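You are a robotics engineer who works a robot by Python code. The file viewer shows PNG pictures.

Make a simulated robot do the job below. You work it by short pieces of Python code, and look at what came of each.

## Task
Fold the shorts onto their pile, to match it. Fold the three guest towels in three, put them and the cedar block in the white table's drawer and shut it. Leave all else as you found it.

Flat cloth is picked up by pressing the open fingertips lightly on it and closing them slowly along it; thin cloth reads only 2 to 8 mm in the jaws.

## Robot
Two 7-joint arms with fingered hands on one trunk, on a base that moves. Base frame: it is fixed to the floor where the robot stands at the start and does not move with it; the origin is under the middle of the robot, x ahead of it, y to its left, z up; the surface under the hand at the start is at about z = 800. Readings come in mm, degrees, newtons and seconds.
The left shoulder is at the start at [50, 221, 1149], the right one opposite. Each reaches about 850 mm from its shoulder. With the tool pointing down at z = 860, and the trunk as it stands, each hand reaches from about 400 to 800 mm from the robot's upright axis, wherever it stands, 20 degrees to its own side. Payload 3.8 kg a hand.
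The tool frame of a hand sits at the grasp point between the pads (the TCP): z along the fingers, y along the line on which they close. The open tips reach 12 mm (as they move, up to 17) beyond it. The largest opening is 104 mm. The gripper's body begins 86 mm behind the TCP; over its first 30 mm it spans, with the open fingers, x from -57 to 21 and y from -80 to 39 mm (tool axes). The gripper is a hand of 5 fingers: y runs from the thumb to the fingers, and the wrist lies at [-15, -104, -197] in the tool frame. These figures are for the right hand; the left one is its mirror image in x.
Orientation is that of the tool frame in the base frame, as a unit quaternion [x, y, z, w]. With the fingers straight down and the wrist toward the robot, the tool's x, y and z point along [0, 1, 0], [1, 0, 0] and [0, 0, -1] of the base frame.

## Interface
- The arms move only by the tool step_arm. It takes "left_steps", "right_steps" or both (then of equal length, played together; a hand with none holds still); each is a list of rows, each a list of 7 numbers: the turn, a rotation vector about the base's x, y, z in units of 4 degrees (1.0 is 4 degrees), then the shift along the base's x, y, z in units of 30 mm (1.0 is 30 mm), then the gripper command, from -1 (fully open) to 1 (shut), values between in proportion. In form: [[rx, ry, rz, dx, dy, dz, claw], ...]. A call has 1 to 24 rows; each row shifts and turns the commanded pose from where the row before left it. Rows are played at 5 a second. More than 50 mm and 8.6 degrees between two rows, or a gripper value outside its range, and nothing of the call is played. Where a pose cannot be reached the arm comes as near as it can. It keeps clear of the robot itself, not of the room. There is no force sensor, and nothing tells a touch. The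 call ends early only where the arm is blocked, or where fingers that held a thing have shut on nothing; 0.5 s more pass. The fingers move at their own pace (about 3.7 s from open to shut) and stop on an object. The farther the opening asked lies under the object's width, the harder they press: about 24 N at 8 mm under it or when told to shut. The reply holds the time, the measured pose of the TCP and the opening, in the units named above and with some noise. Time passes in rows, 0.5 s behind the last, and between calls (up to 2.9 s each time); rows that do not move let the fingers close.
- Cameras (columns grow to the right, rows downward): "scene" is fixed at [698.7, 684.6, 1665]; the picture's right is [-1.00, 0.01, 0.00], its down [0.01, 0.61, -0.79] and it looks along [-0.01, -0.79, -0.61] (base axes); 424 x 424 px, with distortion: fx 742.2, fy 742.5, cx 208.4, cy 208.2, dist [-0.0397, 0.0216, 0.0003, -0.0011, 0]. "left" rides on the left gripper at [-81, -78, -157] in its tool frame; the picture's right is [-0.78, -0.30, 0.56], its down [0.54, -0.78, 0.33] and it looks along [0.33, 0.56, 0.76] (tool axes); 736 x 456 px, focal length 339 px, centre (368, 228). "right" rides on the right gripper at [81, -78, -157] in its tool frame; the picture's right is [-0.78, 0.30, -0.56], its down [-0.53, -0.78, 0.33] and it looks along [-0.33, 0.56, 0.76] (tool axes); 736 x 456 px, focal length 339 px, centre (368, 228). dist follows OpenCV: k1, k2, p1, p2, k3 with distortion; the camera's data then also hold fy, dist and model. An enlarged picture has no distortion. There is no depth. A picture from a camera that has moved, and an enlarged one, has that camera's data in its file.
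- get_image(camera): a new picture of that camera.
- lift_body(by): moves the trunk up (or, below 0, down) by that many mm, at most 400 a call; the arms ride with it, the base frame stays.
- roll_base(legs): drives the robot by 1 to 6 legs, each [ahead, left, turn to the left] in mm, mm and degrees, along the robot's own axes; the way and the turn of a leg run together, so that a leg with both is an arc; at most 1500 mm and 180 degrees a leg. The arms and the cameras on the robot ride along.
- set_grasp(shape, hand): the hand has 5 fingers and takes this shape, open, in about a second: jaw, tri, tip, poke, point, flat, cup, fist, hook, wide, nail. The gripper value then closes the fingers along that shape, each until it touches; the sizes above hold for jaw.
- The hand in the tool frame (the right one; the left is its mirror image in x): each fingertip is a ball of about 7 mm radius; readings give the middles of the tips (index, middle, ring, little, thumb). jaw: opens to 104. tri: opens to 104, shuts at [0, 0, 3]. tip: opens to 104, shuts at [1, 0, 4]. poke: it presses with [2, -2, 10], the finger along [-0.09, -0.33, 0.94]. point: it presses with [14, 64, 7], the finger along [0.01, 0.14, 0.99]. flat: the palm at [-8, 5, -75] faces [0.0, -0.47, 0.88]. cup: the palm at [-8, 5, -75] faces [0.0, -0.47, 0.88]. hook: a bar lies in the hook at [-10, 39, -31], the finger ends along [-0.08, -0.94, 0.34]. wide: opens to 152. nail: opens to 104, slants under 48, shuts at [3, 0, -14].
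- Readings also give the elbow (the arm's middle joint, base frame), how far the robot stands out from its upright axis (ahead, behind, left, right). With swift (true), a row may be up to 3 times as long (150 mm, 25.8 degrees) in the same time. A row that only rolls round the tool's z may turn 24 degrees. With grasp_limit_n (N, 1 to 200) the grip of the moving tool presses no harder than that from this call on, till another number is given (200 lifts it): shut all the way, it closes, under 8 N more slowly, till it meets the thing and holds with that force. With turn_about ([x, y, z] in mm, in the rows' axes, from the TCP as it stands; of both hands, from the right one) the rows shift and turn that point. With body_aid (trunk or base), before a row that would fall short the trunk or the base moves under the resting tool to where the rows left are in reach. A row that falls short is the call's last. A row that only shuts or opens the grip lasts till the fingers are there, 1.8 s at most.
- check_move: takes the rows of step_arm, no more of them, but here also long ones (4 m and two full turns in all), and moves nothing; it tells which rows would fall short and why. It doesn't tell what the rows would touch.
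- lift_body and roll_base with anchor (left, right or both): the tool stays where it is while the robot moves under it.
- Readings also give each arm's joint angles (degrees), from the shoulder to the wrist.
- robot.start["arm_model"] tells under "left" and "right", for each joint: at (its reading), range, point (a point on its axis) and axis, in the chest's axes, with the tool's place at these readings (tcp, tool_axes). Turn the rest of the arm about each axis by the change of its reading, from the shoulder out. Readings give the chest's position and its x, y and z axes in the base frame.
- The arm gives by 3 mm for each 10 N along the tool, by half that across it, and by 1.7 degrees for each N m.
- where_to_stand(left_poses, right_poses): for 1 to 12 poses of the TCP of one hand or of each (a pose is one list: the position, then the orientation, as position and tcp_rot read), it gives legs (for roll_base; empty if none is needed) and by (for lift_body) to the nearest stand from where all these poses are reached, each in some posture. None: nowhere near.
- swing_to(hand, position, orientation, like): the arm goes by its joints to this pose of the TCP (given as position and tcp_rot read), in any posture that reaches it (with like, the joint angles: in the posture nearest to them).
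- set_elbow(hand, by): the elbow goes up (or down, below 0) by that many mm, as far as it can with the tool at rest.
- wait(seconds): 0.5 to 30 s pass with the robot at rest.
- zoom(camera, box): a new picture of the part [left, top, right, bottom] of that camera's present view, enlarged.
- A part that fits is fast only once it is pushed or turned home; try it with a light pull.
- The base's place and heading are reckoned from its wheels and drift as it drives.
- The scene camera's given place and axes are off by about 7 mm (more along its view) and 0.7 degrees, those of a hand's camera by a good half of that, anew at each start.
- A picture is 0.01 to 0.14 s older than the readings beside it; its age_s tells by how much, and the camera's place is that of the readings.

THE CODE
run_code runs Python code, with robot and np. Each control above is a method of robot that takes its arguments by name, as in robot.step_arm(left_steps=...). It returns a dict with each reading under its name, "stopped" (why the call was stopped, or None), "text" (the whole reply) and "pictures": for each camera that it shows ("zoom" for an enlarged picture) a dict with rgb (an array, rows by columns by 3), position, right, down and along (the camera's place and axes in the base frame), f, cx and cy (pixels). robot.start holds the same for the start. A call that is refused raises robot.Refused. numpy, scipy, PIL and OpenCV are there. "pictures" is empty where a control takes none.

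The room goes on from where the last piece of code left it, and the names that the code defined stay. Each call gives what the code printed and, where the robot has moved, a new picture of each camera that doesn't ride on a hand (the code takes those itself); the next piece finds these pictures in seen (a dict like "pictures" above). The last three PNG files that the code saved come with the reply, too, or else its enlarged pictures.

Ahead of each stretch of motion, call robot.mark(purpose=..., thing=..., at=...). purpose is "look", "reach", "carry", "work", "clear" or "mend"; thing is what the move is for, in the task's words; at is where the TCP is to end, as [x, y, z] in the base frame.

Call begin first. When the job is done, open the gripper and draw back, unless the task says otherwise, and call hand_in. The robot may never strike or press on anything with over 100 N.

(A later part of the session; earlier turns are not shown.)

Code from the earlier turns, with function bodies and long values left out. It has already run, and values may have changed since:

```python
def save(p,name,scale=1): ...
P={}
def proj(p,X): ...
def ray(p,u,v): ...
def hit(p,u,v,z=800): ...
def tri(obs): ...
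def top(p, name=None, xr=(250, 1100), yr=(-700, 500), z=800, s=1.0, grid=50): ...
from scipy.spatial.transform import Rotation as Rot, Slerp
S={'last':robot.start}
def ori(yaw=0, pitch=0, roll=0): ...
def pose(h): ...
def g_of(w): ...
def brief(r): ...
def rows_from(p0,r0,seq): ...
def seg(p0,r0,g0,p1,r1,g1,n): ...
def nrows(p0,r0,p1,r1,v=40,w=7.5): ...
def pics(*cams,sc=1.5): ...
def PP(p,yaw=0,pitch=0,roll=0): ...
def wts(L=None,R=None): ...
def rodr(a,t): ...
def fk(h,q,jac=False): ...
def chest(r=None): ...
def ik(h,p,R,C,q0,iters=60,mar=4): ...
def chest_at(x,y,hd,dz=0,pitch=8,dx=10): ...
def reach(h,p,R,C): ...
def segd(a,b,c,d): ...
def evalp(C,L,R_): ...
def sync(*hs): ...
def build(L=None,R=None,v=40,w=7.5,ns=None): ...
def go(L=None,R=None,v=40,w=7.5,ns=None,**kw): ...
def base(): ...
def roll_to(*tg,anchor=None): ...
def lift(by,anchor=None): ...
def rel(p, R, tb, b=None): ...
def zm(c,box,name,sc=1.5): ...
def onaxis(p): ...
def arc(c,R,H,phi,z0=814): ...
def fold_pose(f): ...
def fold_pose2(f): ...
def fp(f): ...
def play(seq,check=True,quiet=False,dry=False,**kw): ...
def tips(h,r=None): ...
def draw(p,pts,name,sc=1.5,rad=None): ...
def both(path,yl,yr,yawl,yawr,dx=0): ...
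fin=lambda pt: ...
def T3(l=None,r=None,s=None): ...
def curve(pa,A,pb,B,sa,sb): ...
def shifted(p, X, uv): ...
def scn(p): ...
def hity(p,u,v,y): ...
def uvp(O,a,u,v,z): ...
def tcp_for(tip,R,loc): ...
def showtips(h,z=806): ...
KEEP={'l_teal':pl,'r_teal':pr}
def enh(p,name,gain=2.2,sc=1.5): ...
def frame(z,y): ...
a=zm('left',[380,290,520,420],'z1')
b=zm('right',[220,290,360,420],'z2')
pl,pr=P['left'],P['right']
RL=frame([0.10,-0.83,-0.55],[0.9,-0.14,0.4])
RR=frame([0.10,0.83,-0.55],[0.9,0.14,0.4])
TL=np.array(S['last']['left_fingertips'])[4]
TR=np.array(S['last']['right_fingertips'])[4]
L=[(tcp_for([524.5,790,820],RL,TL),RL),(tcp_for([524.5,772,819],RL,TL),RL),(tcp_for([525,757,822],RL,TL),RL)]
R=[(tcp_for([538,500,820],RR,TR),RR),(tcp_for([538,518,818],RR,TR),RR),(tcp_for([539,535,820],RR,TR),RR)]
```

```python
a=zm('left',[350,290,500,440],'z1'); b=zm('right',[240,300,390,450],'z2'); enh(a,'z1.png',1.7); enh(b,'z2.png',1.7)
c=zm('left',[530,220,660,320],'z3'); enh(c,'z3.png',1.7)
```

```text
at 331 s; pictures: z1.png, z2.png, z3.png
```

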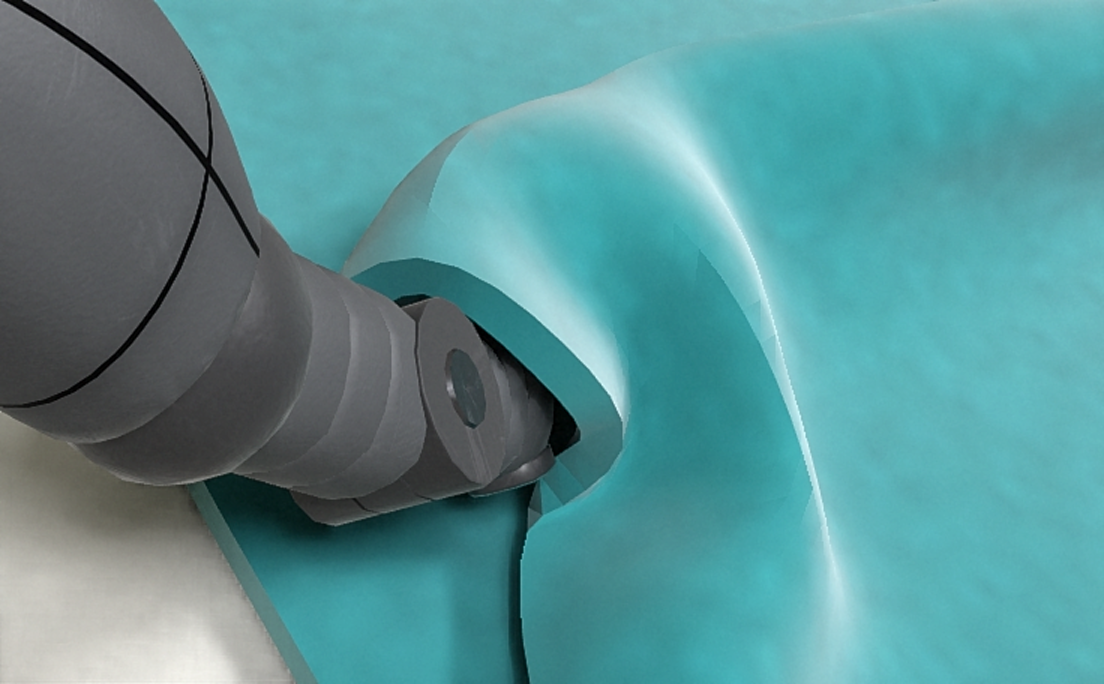

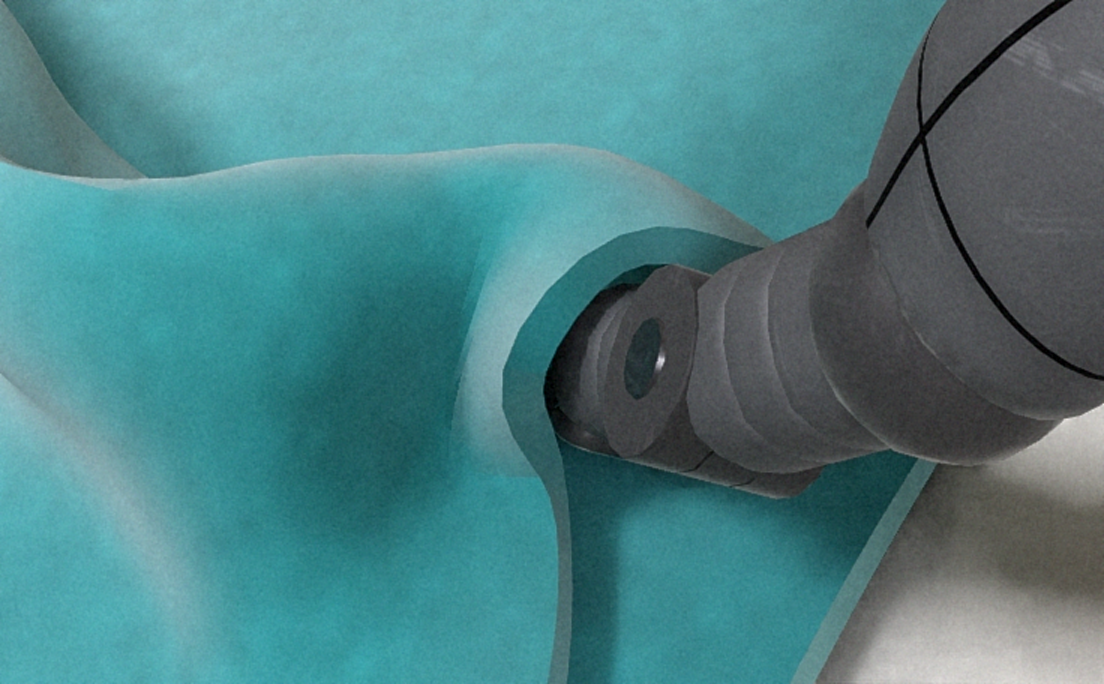

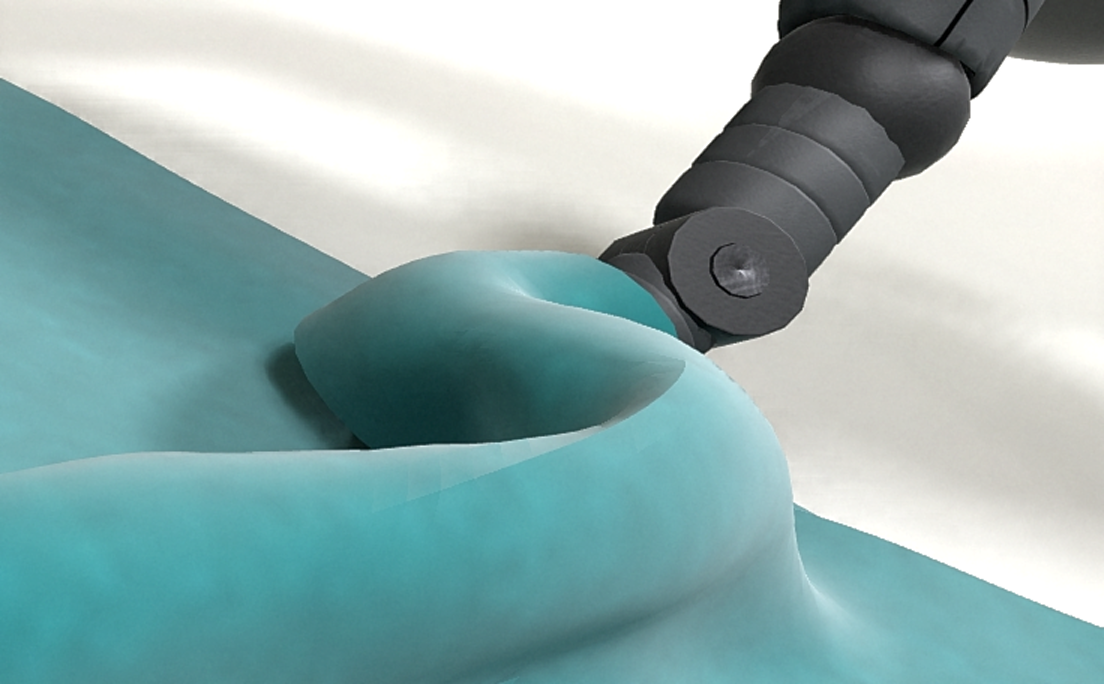

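```python
TC=np.array([0,-9,3.])
pL=tcp_for([528,756,829],RL,TC); pR=tcp_for([542,536,828],RR,TC)
print(pL,pR,(RL.apply(np.array([[-6,7,4],[11,7,4],[27,8,0],[42,10,-12]]))+pL).round(0))
r=go([(pL,RL,1.0),(None,None,1.0)],[(pR,RR,1.0),(None,None,1.0)],ns=[17,2])
pics('left','right'); enh(P['left'],'left.png',1.6); enh(P['right'],'right.png',1.6)
```

```text
[535.85591251 757.11804222 834.19948268] [549.85591251 534.88195778 833.19948268] [[540. 750. 839.]
 [547. 759. 827.]
 [554. 770. 817.]
 [561. 788. 814.]]
left [534.3 756.4 835.1] ypr [ -9.5  23.3 -53.3] w 0.0 q [17, 61, -29, 112, 130, -18, -30] el [140, 1097, 949]
right [547.8 535.1 834.5] ypr [ 9.7 23.4 53.5] w 1.8 q [65, 71, -86, 113, 54, 12, 59] el [222, 143, 1030]
t 335.1 base [43.6, 630.5, 1.3] chest [71.3, 627.0, 1109.5] trunk [-184.0, 272.0] out [560.0, 390.0, 550.0, 560.0] stopped: None
err {'left': [-1.6, -0.7, 0.9], 'right': [-2.1, 0.2, 1.3]}
at 335 s; pictures: scene, left.png, right.png
```

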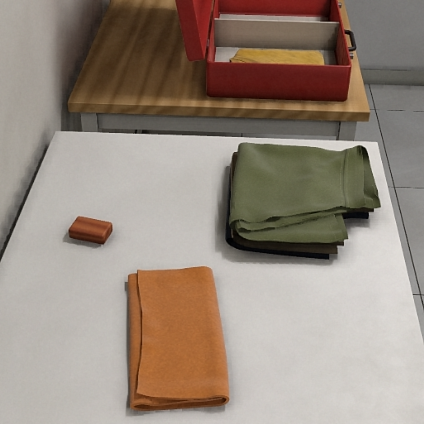

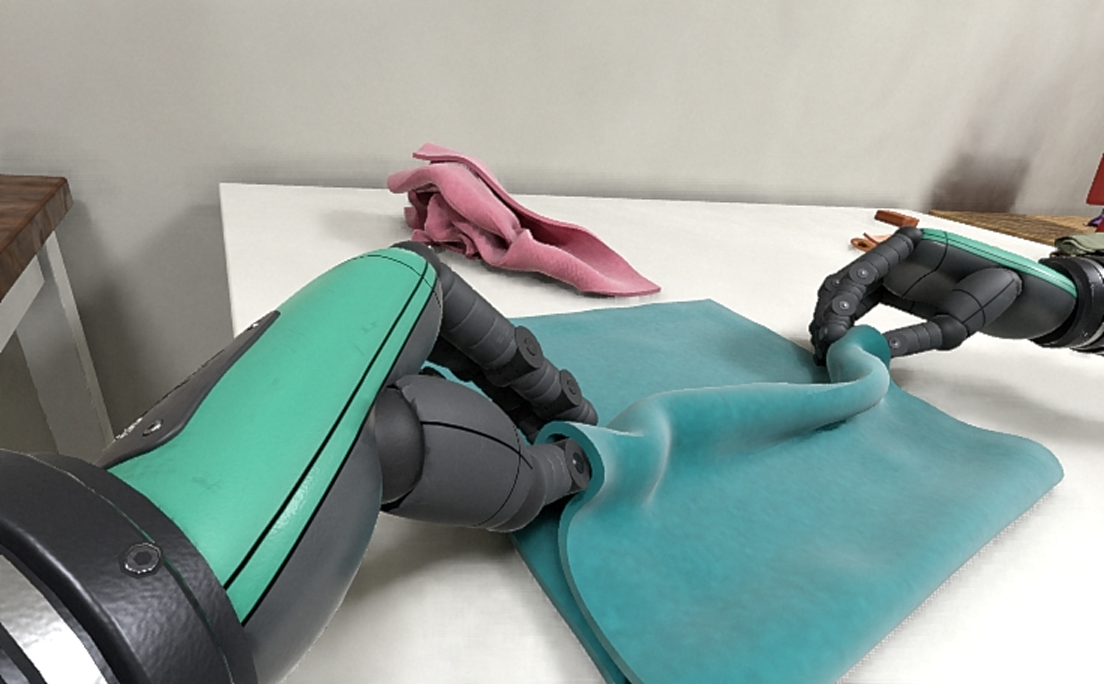

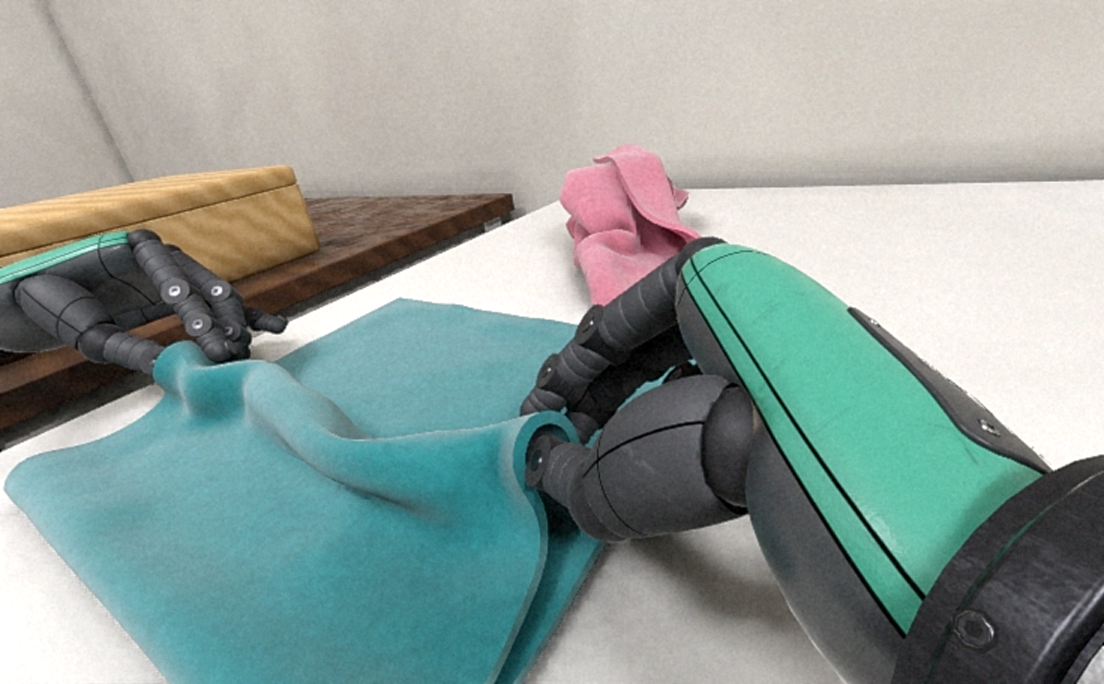

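```python
RL2=frame([0.35,-0.66,-0.66],[0.42,-0.5,0.75]); RR2=frame([0.35,0.66,-0.66],[0.42,0.5,0.75])
from scipy.spatial.transform import Slerp
def mid(A,B,t): return Slerp([0,1],Rot.concatenate([A,B]))(t)
robot.mark(purpose='mend',thing='teal guest towel',at=[445,763,905])
L=[([520,759,855],mid(RL,RL2,0.2)),([485,762,885],mid(RL,RL2,0.3)),([445,763,908],mid(RL,RL2,0.3)),([408,763,918],mid(RL,RL2,0.3)),([410,763,905],mid(RL,RL2,0.3)),([442,763,888],mid(RL,RL2,0.5)),([482,763,862],mid(RL,RL2,0.8)),([520,763,837],RL2)]
R=[([528,528,855],mid(RR,RR2,0.2)),([487,521,885],mid(RR,RR2,0.3)),([445,518,908],mid(RR,RR2,0.3)),([406,518,918],mid(RR,RR2,0.3)),([408,518,905],mid(RR,RR2,0.3)),([440,518,888],mid(RR,RR2,0.5)),([480,518,862],mid(RR,RR2,0.8)),([518,518,837],RR2)]
if go(L,R,v=16,dry=True):
    r=go(L[:3],R[:3],v=[12,16,16])
    pics('left','right'); enh(P['left'],'left.png',1.6); enh(P['right'],'right.png',1.6)
```

```text
CHECK n=22 ['right hand would fall short: row 12 (row 12: joint 4 at its end (1 is at the shoulder); short by 16.0 mm and 0.0 degrees; another posture of the arm reaches the last pose; with body_aid the robot looks for a place from which the rows are in reach)']
at 335 s; pictures: scene
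```

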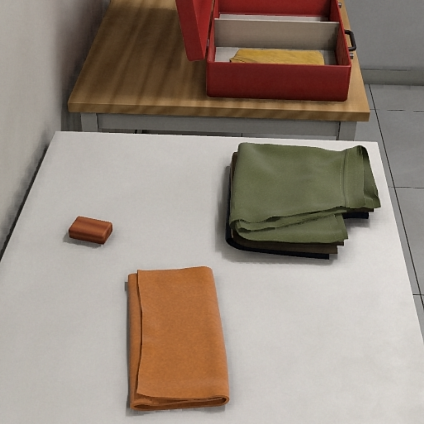

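```python
Yz=lambda a: Rot.from_euler('z',a,degrees=True)
ex=[0,4,9,14,14,10,5,0]
L=[(p,Yz(-e)*Rr_) for (p,Rr_),e in zip(L,ex)]; R=[(p,Yz(e)*Rr_) for (p,Rr_),e in zip(R,ex)]
if go(L,R,v=16,dry=True):
    r=go(L[:3],R[:3],v=[12,16,16])
    pics('left','right'); enh(P['left'],'left.png',1.6); enh(P['right'],'right.png',1.6)
```

```text
CHECK n=22 ['every row is in reach']
left [442.8 761.4 908.4] ypr [-27.   33.  -43.6] w 0.0 q [-15, 68, 6, 130, 138, -28, -44] el [79, 1122, 996]
right [442.7 518.4 909.4] ypr [26.9 33.  43.4] w 0.0 q [72, 92, -90, 134, 20, 18, 82] el [139, 115, 1093]
t 337.7 base [43.5, 630.5, 1.3] chest [70.9, 627.0, 1109.6] trunk [-184.0, 272.0] out [470.0, 390.0, 570.0, 580.0] stopped: None
err {'left': [-2.2, -1.6, 0.4], 'right': [-2.3, 0.4, 1.4]}
at 339 s; pictures: scene, left.png, right.png
```

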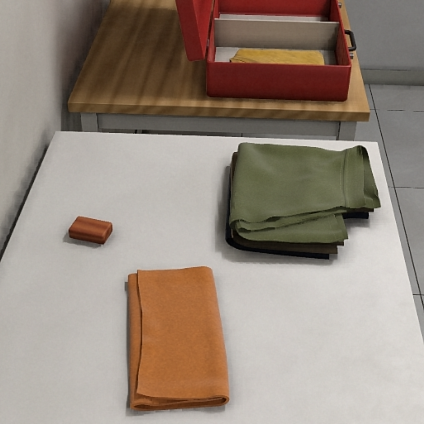

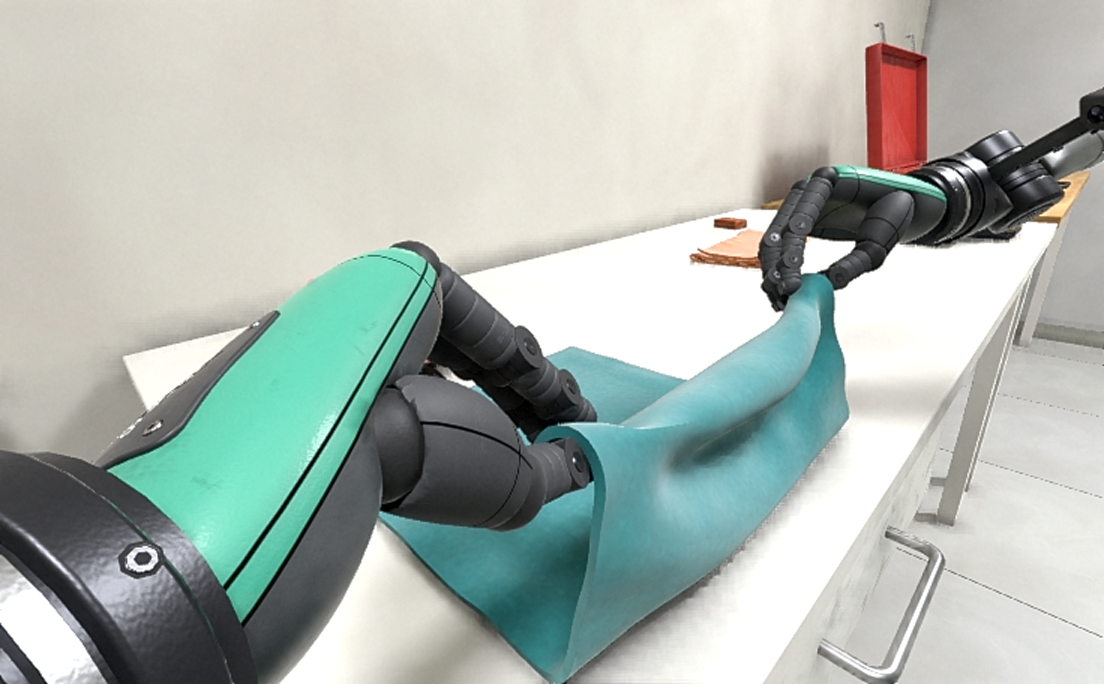

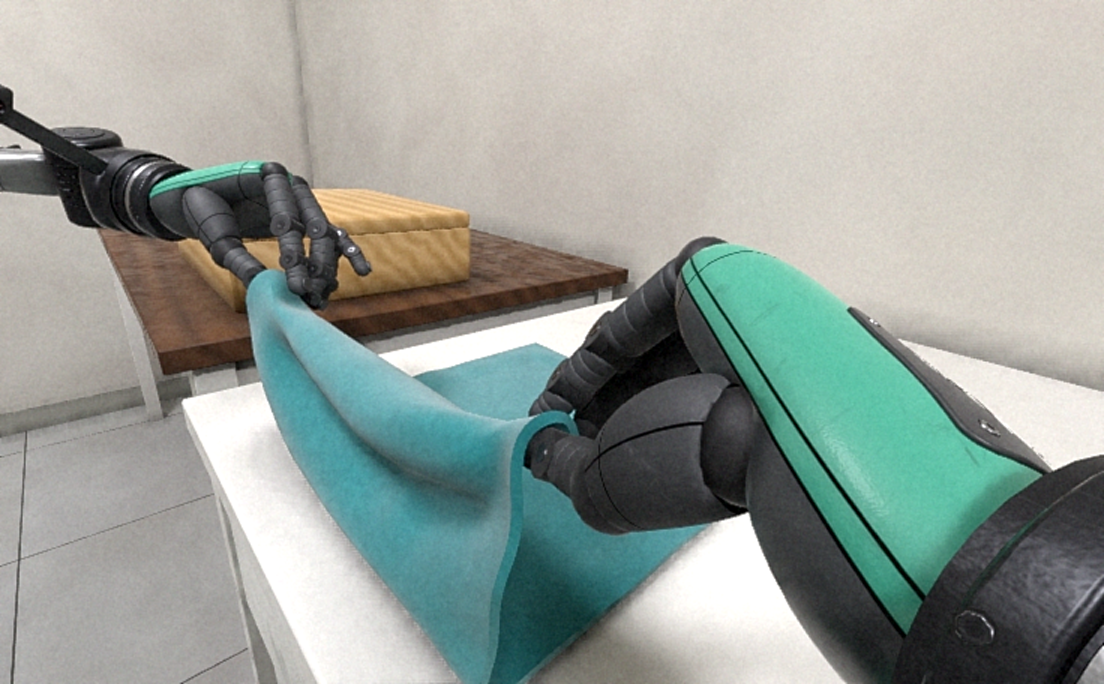

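```python
L2=[(np.array(p)+[0,4,0],Rr_) for p,Rr_ in L[3:7]]; R2=[(np.array(p)+[0,-3,0],Rr_) for p,Rr_ in R[3:7]]
L2[-1]=([490,767,862],Yz(-3)*RL2); R2[-1]=([488,515,862],Yz(3)*RR2)
robot.mark(purpose='mend',thing='teal guest towel',at=[490,767,862])
r=go(L2,R2,v=[14,10,14,14])
if r:
    pics('left','right'); enh(P['left'],'left.png',1.5); enh(P['right'],'right.png',1.5)
```

```text
left [488.6 764.9 862.6] ypr [-53.5  48.   -9. ] w 0.0 q [-1, 54, -6, 119, 129, -36, -74] el [91, 1082, 923]
right [486.6 515.9 862.9] ypr [53.6 47.8  8.6] w 0.0 q [67, 83, -90, 123, 32, 24, 37] el [177, 122, 1065]
t 341.4 base [43.6, 630.5, 1.3] chest [71.8, 627.0, 1109.0] trunk [-184.0, 272.0] out [500.0, 390.0, 530.0, 570.0] stopped: None
err {'left': [-1.4, -2.1, 0.6], 'right': [-1.4, 0.9, 0.9]}
at 342 s; pictures: scene, left.png, right.png
```

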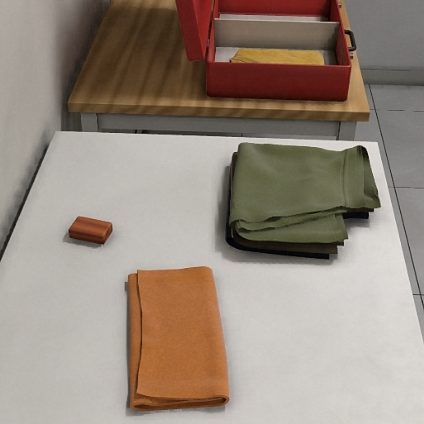

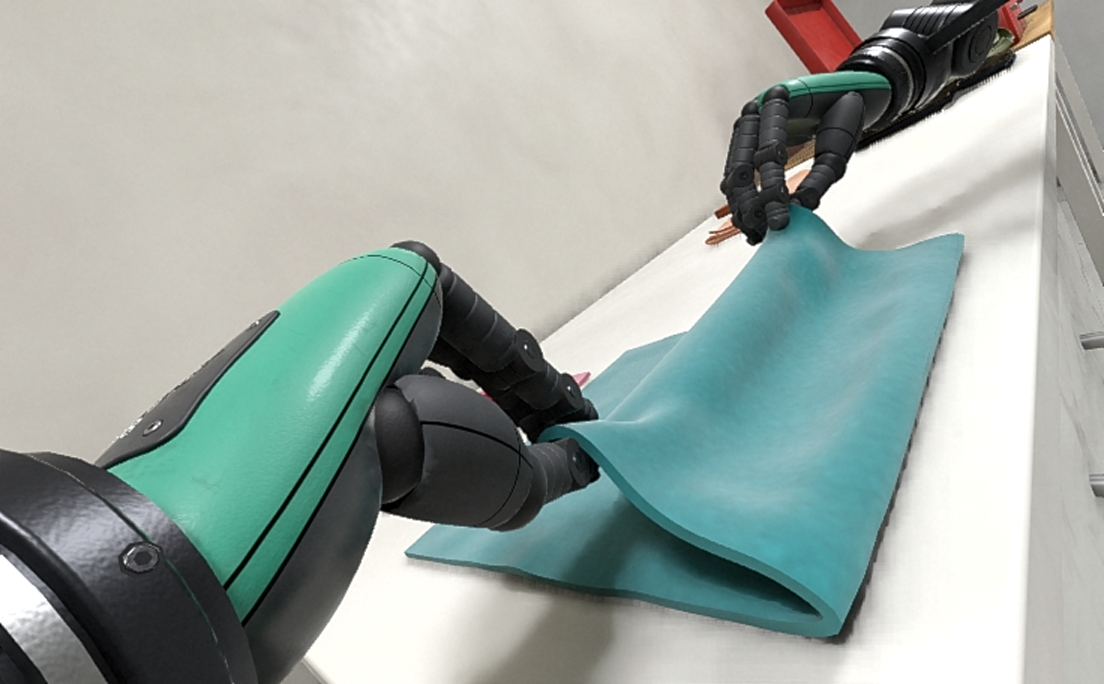

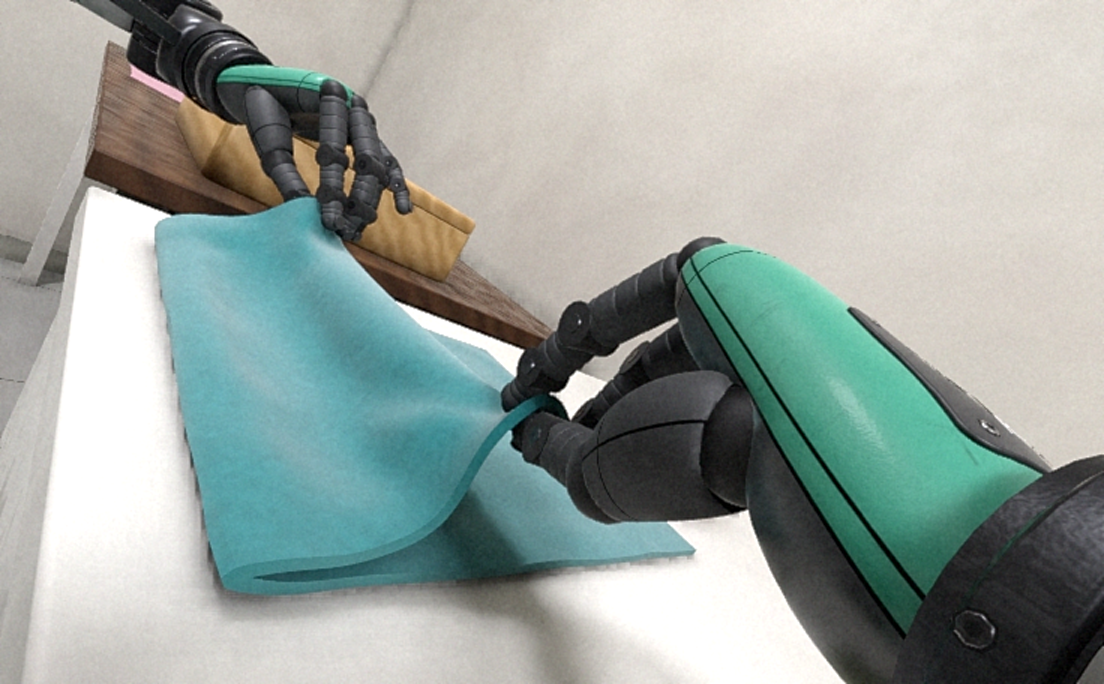

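```python
pl,pr=P['left'],P['right']
print('foldL',hit(pl,838/1.5,630/1.5,808).round(0),'foldR(l)',hit(pl,962/1.5,238/1.5,812).round(0),'foldR',hit(pr,222/1.5,580/1.5,810).round(0),'foldL(r)',hit(pr,157/1.5,225/1.5,812).round(0))
print('tailL',hit(pl,405/1.5,553/1.5,805).round(0),'tailR',hit(pr,694/1.5,551/1.5,805).round(0))
a=zm('left',[330,220,500,380],'z1'); b=zm('right',[260,200,430,360],'z2'); enh(a,'z1.png',1.6); enh(b,'z2.png',1.6)
c=zm('left',[440,100,580,220],'z3'); enh(c,'z3.png',1.6)
```

```text
foldL [405. 785. 808.] foldR(l) [396. 516. 812.] foldR [395. 512. 810.] foldL(r) [406. 804. 812.]
tailL [683. 777. 805.] tailR [682. 506. 805.]
at 342 s; pictures: z1.png, z2.png, z3.png
```

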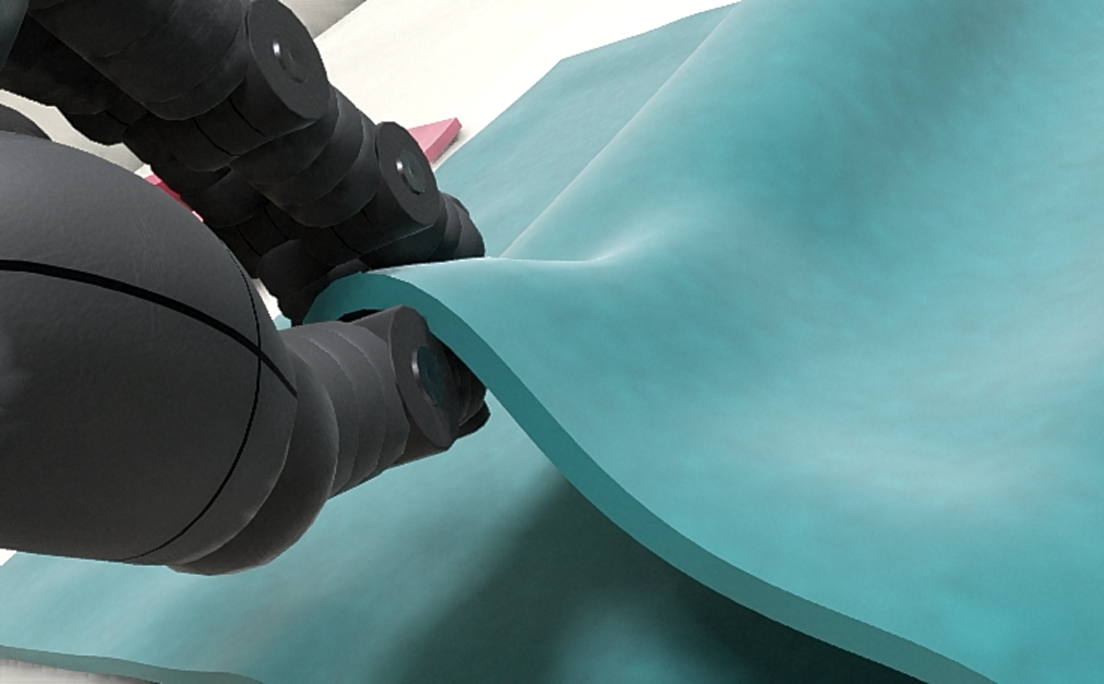

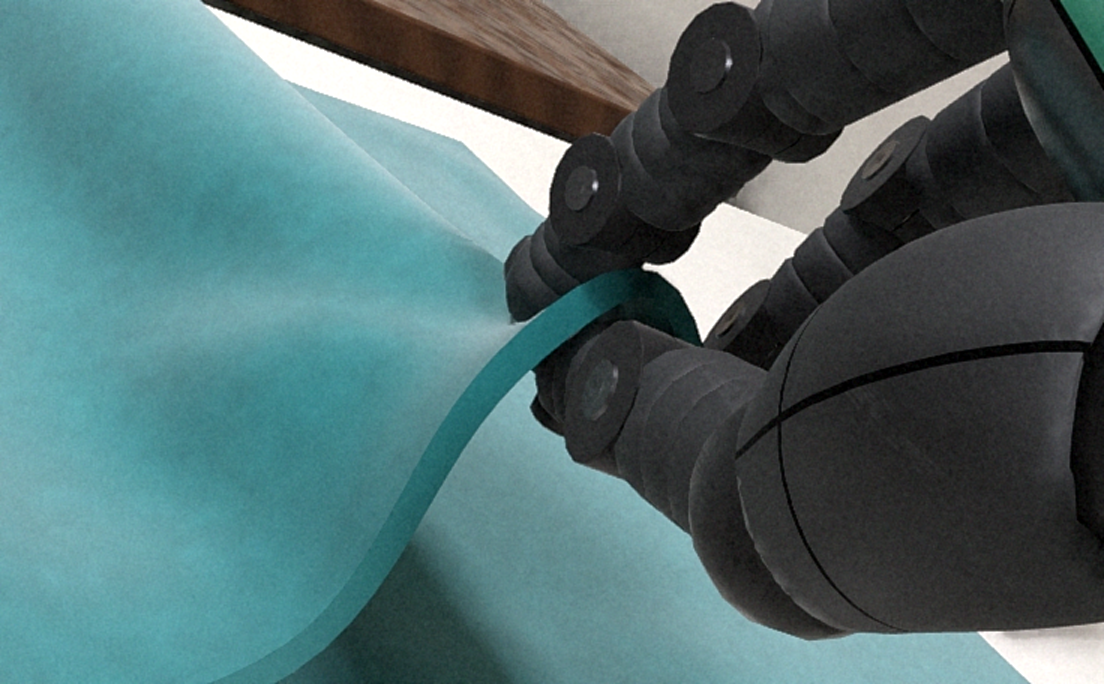

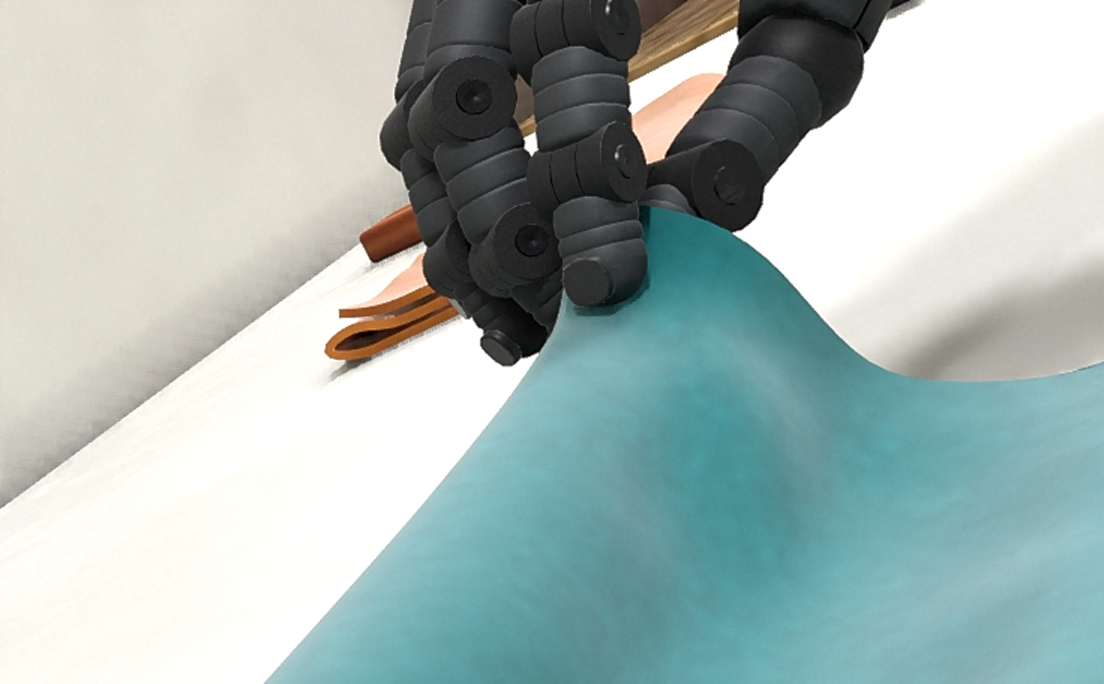

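```python
robot.mark(purpose='mend',thing='teal guest towel',at=[575,760,858])
A,B=Yz(-3)*RL2,Yz(3)*RR2
th=lambda w: np.array([0,-8-w/2,3.])
L=[([506,766,849],A,1.0),(tcp_for([503,768,838],A,th(20)),A,g_of(20)),(tcp_for([530,766,830],A,th(34)),A,g_of(34)),(tcp_for([566,766,830],A,th(40)),A,g_of(40))]
R=[([507,516,849],B,1.0),(tcp_for([504,514,838],B,th(20)),B,g_of(20)),(tcp_for([531,516,830],B,th(34)),B,g_of(34)),(tcp_for([567,516,830],B,th(40)),B,g_of(40))]
r=go(L,R,v=[8,8,9,10],ns=[0,4,3,4])
if r:
    pics('left','right'); enh(P['left'],'left.png',1.5); enh(P['right'],'right.png',1.5)
```

```text
left [575.  752.  853.3] ypr [-53.5  47.8  -9.1] w 39.0 q [23, 45, -21, 102, 123, -40, -71] el [171, 1050, 898]
right [575.9 528.9 854.2] ypr [53.4 47.6  8.7] w 39.8 q [77, 68, -94, 105, 27, 25, 48] el [246, 151, 1044]
t 345.2 base [43.6, 630.5, 1.3] chest [71.6, 627.0, 1109.5] trunk [-184.0, 272.0] out [590.0, 390.0, 500.0, 550.0] stopped: None
err {'left': [-1.3, -1.0, 0.5], 'right': [-1.4, -0.1, 1.4]}
at 345 s; pictures: scene, left.png, right.png
```

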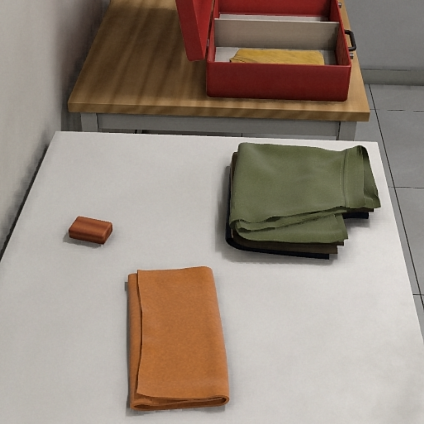

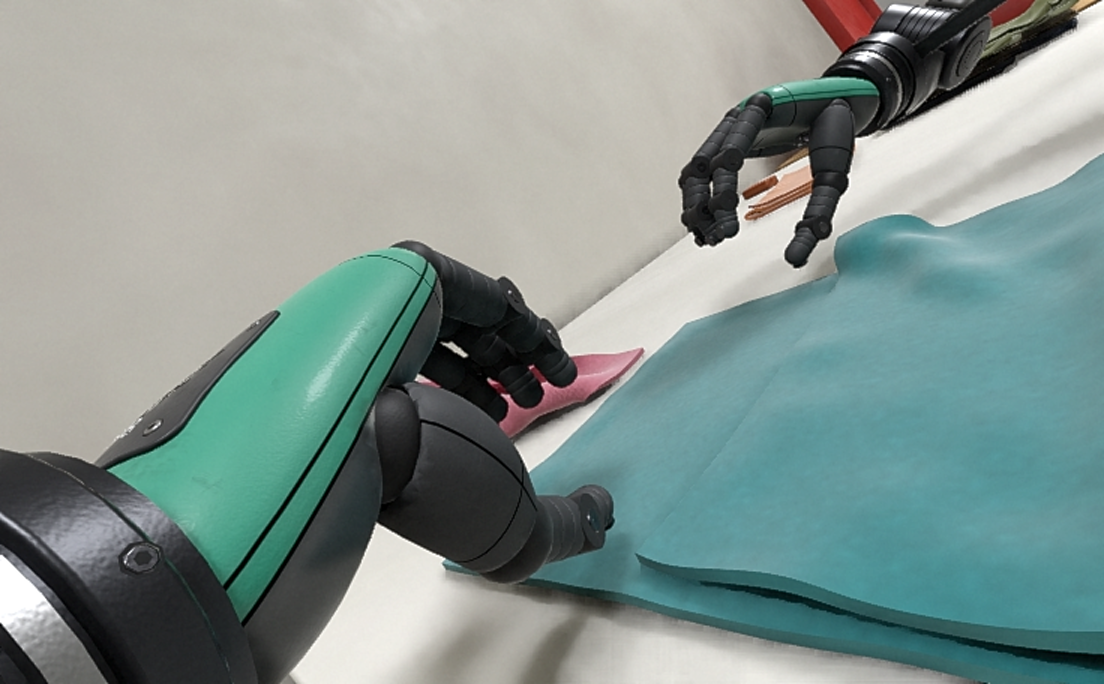

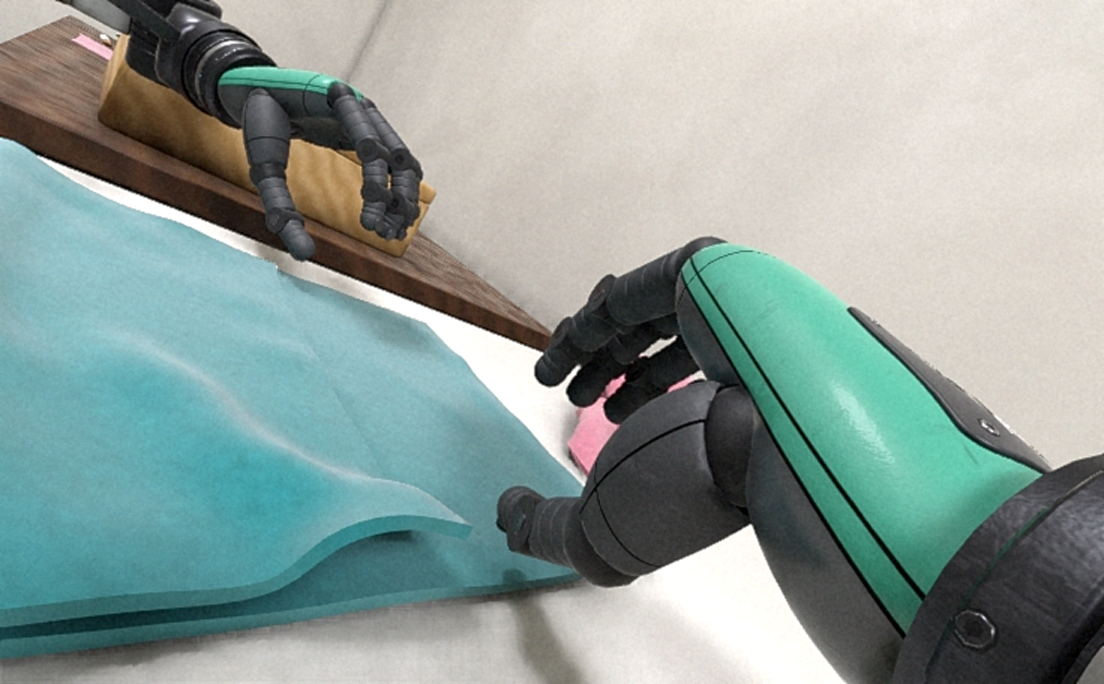

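```python
pl,pr=P['left'],P['right']
print('flapL',hit(pl,637/1.5,556/1.5,811).round(0),'edge mid',hit(pl,745/1.5,412/1.5,811).round(0),'flapR',tri([(pr,470/1.5,528/1.5),(pl,838/1.5,238/1.5)])[0].round(0),'tailL',hit(pl,443/1.5,563/1.5,806).round(0),'tailR(l)',hit(pl,686/1.5,324/1.5,806).round(0))
robot.mark(purpose='reach',thing='teal guest towel',at=[657,753,814])
g=g_of(40)
r=go([([610,753,868],ori(-32,25,-5),g),([657,753,845],ori(-9,0),g)],[([610,528,868],ori(32,25,5),g),([654,528,845],ori(9,0),g)],v=20)
if r:
    pics('left','right'); showtips('left'); showtips('right')
```

```text
flapL [552. 766. 811.] edge mid [546. 680. 811.] flapR [538. 509. 830.] tailL [682. 776. 806.] tailR(l) [677. 498. 806.]
left [655.4 752.1 846. ] ypr [-9.1 -0.2 -0.1] w 39.2 q [64, 33, -51, 96, 38, -77, 36] el [318, 995, 961]
right [651.4 527.4 846.4] ypr [ 9.  -0.3  0. ] w 39.9 q [96, 43, -93, 99, 55, -62, 58] el [353, 236, 1081]
t 347.7 base [43.6, 630.5, 1.3] chest [71.3, 626.9, 1109.3] trunk [-184.0, 272.0] out [680.0, 390.0, 440.0, 470.0] stopped: None
err {'left': [-1.6, -0.9, 1.0], 'right': [-2.6, -0.6, 1.4]}
at 348 s; pictures: scene, left.png, right.png
```

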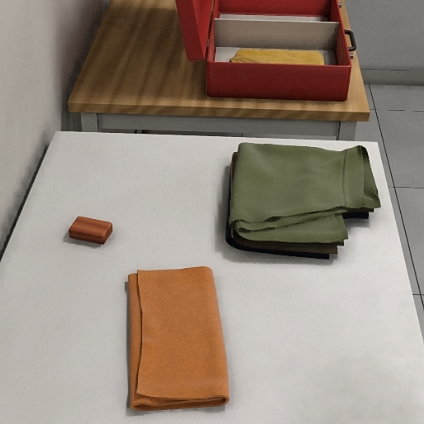

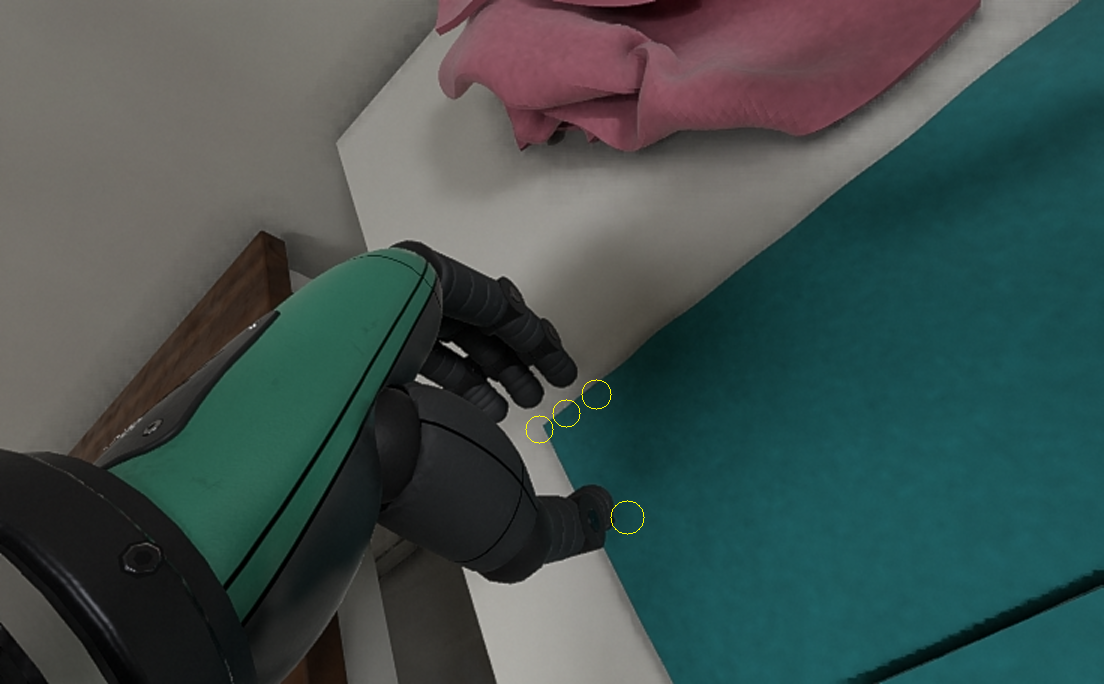

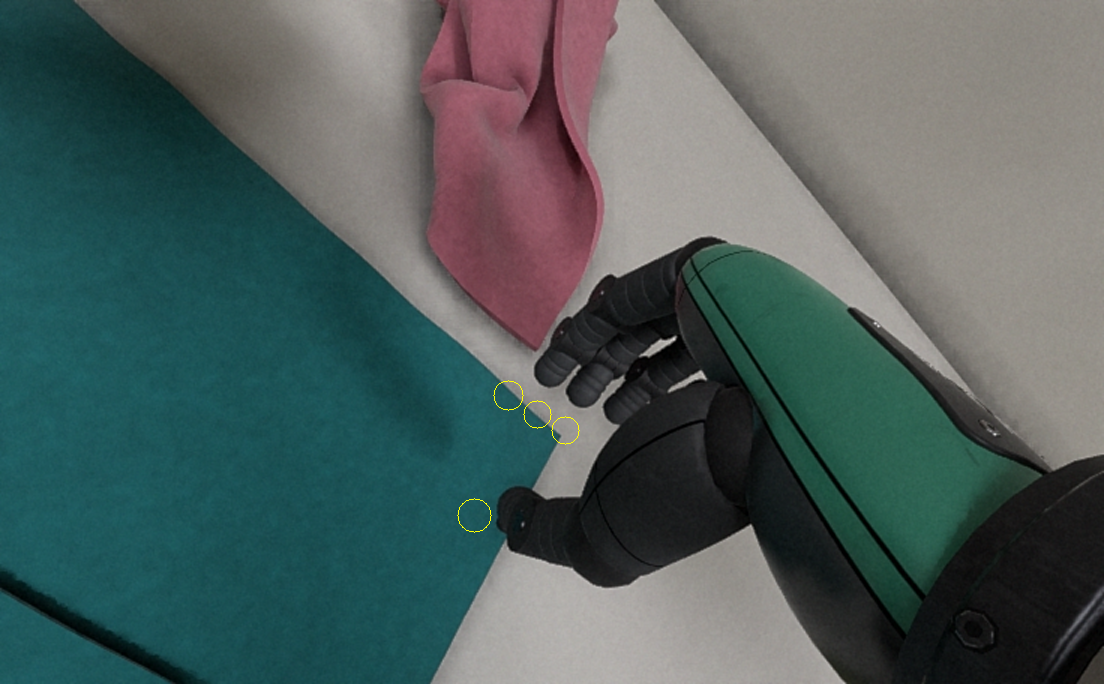

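```python
r=go([([654,753,822],None),([654,753,811],None)],[([649,529,822],None),([649,529,810.7],None)],v=[12,5],quiet=True)
r=go([(None,None,1.0),(None,None,1.0)],[(None,None,1.0),(None,None,1.0)],ns=[9,2])
pics('left','right'); enh(P['left'],'left.png',1.5); enh(P['right'],'right.png',1.5)
```

```text
left [652.4 751.5 814.7] ypr [-9.2  0.2 -0.3] w 10.6 q [60, 34, -52, 96, 36, -73, 37] el [308, 996, 949]
right [647.3 530.4 815.5] ypr [9.2 0.2 0.1] w 8.2 q [93, 42, -94, 99, 50, -59, 61] el [353, 238, 1066]
t 352.0 base [43.6, 630.5, 1.3] chest [70.4, 627.4, 1109.4] trunk [-184.0, 272.0] out [670.0, 390.0, 440.0, 460.0] stopped: None
err {'left': [-1.6, -1.5, 3.7], 'right': [-1.7, 1.4, 4.8]}
at 352 s; pictures: scene, left.png, right.png
```

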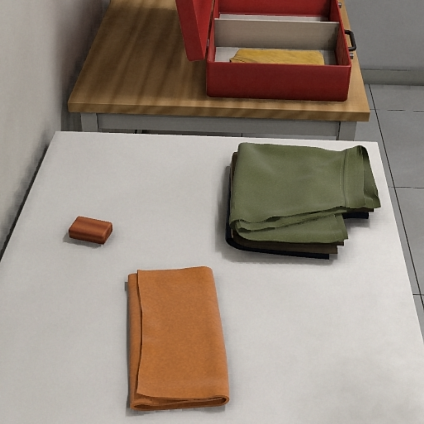

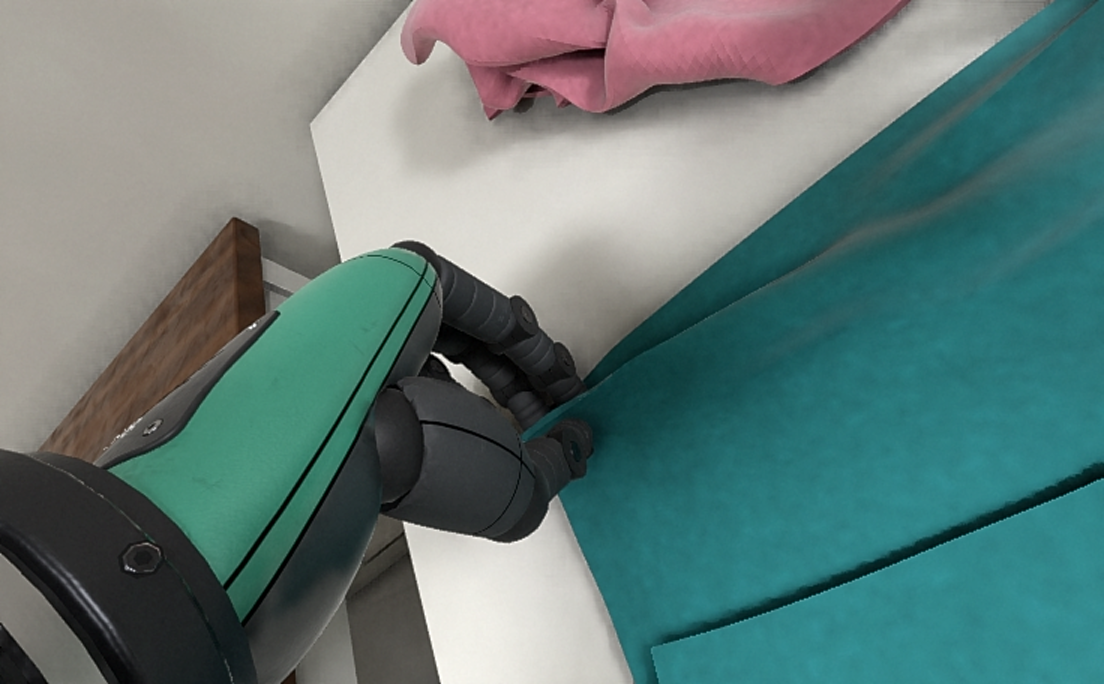

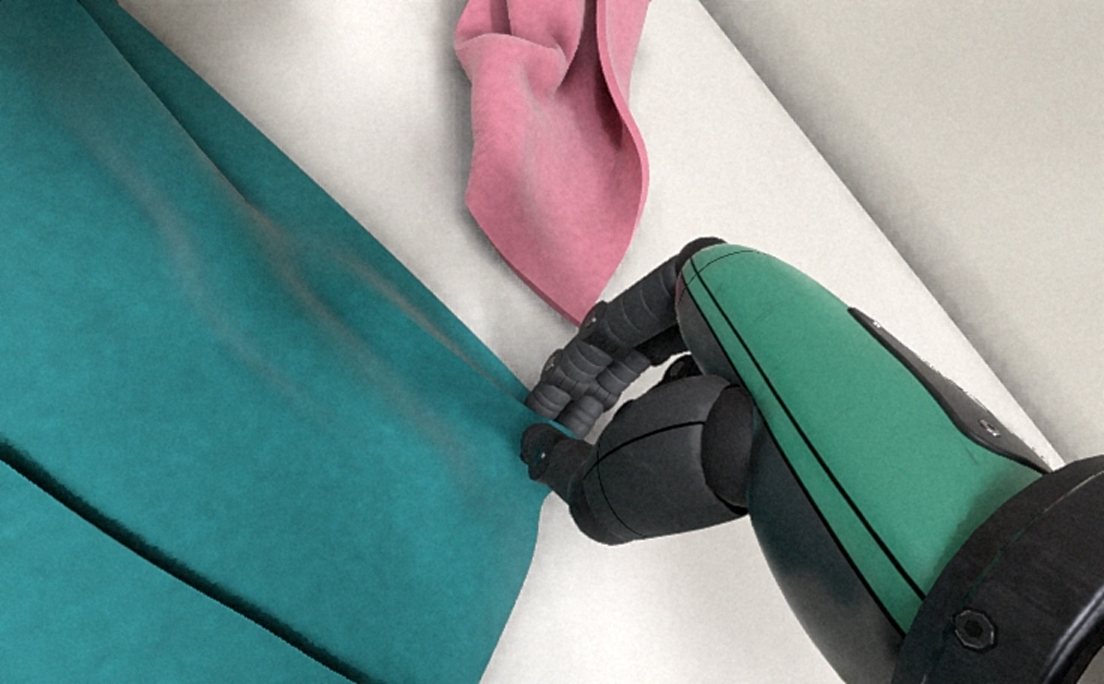

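```python
pl,pr=P['left'],P['right']
print(hit(pl,652/1.5,648/1.5,812).round(0),hit(pl,1100/1.5,478/1.5,812).round(0),hit(pr,355/1.5,683/1.5,815).round(0),hit(pr,2/1.5,460/1.5,812).round(0))
path=[(642,832,0),(616,852,0),(586,878,3),(560,886,6),(534,872,8),(505,852,8),(485,841,6),(470,833,4)]
L,R=both(path,753,529,-9,9,dx=-4)
print(go(L,R,v=[9,14,16,16,16,14,12,10],dry=True))
```

```text
[579. 757. 812.] [560. 644. 812.] [555. 546. 815.] [556. 641. 812.]
CHECK n=20 ['every row is in reach']
True
at 352 s; pictures: scene
```

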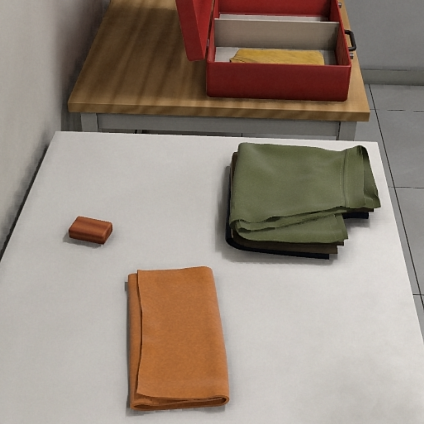

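```python
robot.mark(purpose='work',thing='teal guest towel',at=[520,753,850])
pthL=[(646,832,0),(625,852,0),(600,876,3),(576,884,6),(550,871,8),(522,851,8)]
pthR=[(640,832,0),(615,852,0),(586,877,3),(560,885,6),(532,872,8),(503,851,8)]
L=[([x,753,z],ori(-7,pt)) for x,z,pt in pthL]; R=[([x,529,z],ori(11,pt)) for x,z,pt in pthR]
r=go(L,R,v=[9,14,16,16,16,14])
if r: pics('left','right'); enh(P['left'],'left.png',1.5); enh(P['right'],'right.png',1.5)
```

```text
left [520.1 752.1 851.5] ypr [-7.   8.  -0.1] w 5.2 q [48, 50, -50, 133, 26, -82, 56] el [239, 1063, 951]
right [501.2 529.  852.8] ypr [11.1  7.8 -0.1] w 6.0 q [93, 60, -96, 138, 33, -71, 79] el [291, 174, 1073]
t 355.9 base [43.6, 630.5, 1.3] chest [71.7, 627.2, 1109.0] trunk [-184.0, 272.0] out [530.0, 390.0, 500.0, 520.0] stopped: None
err {'left': [-1.9, -0.9, 0.5], 'right': [-1.8, 0.0, 1.8]}
at 356 s; pictures: scene, left.png, right.png
```

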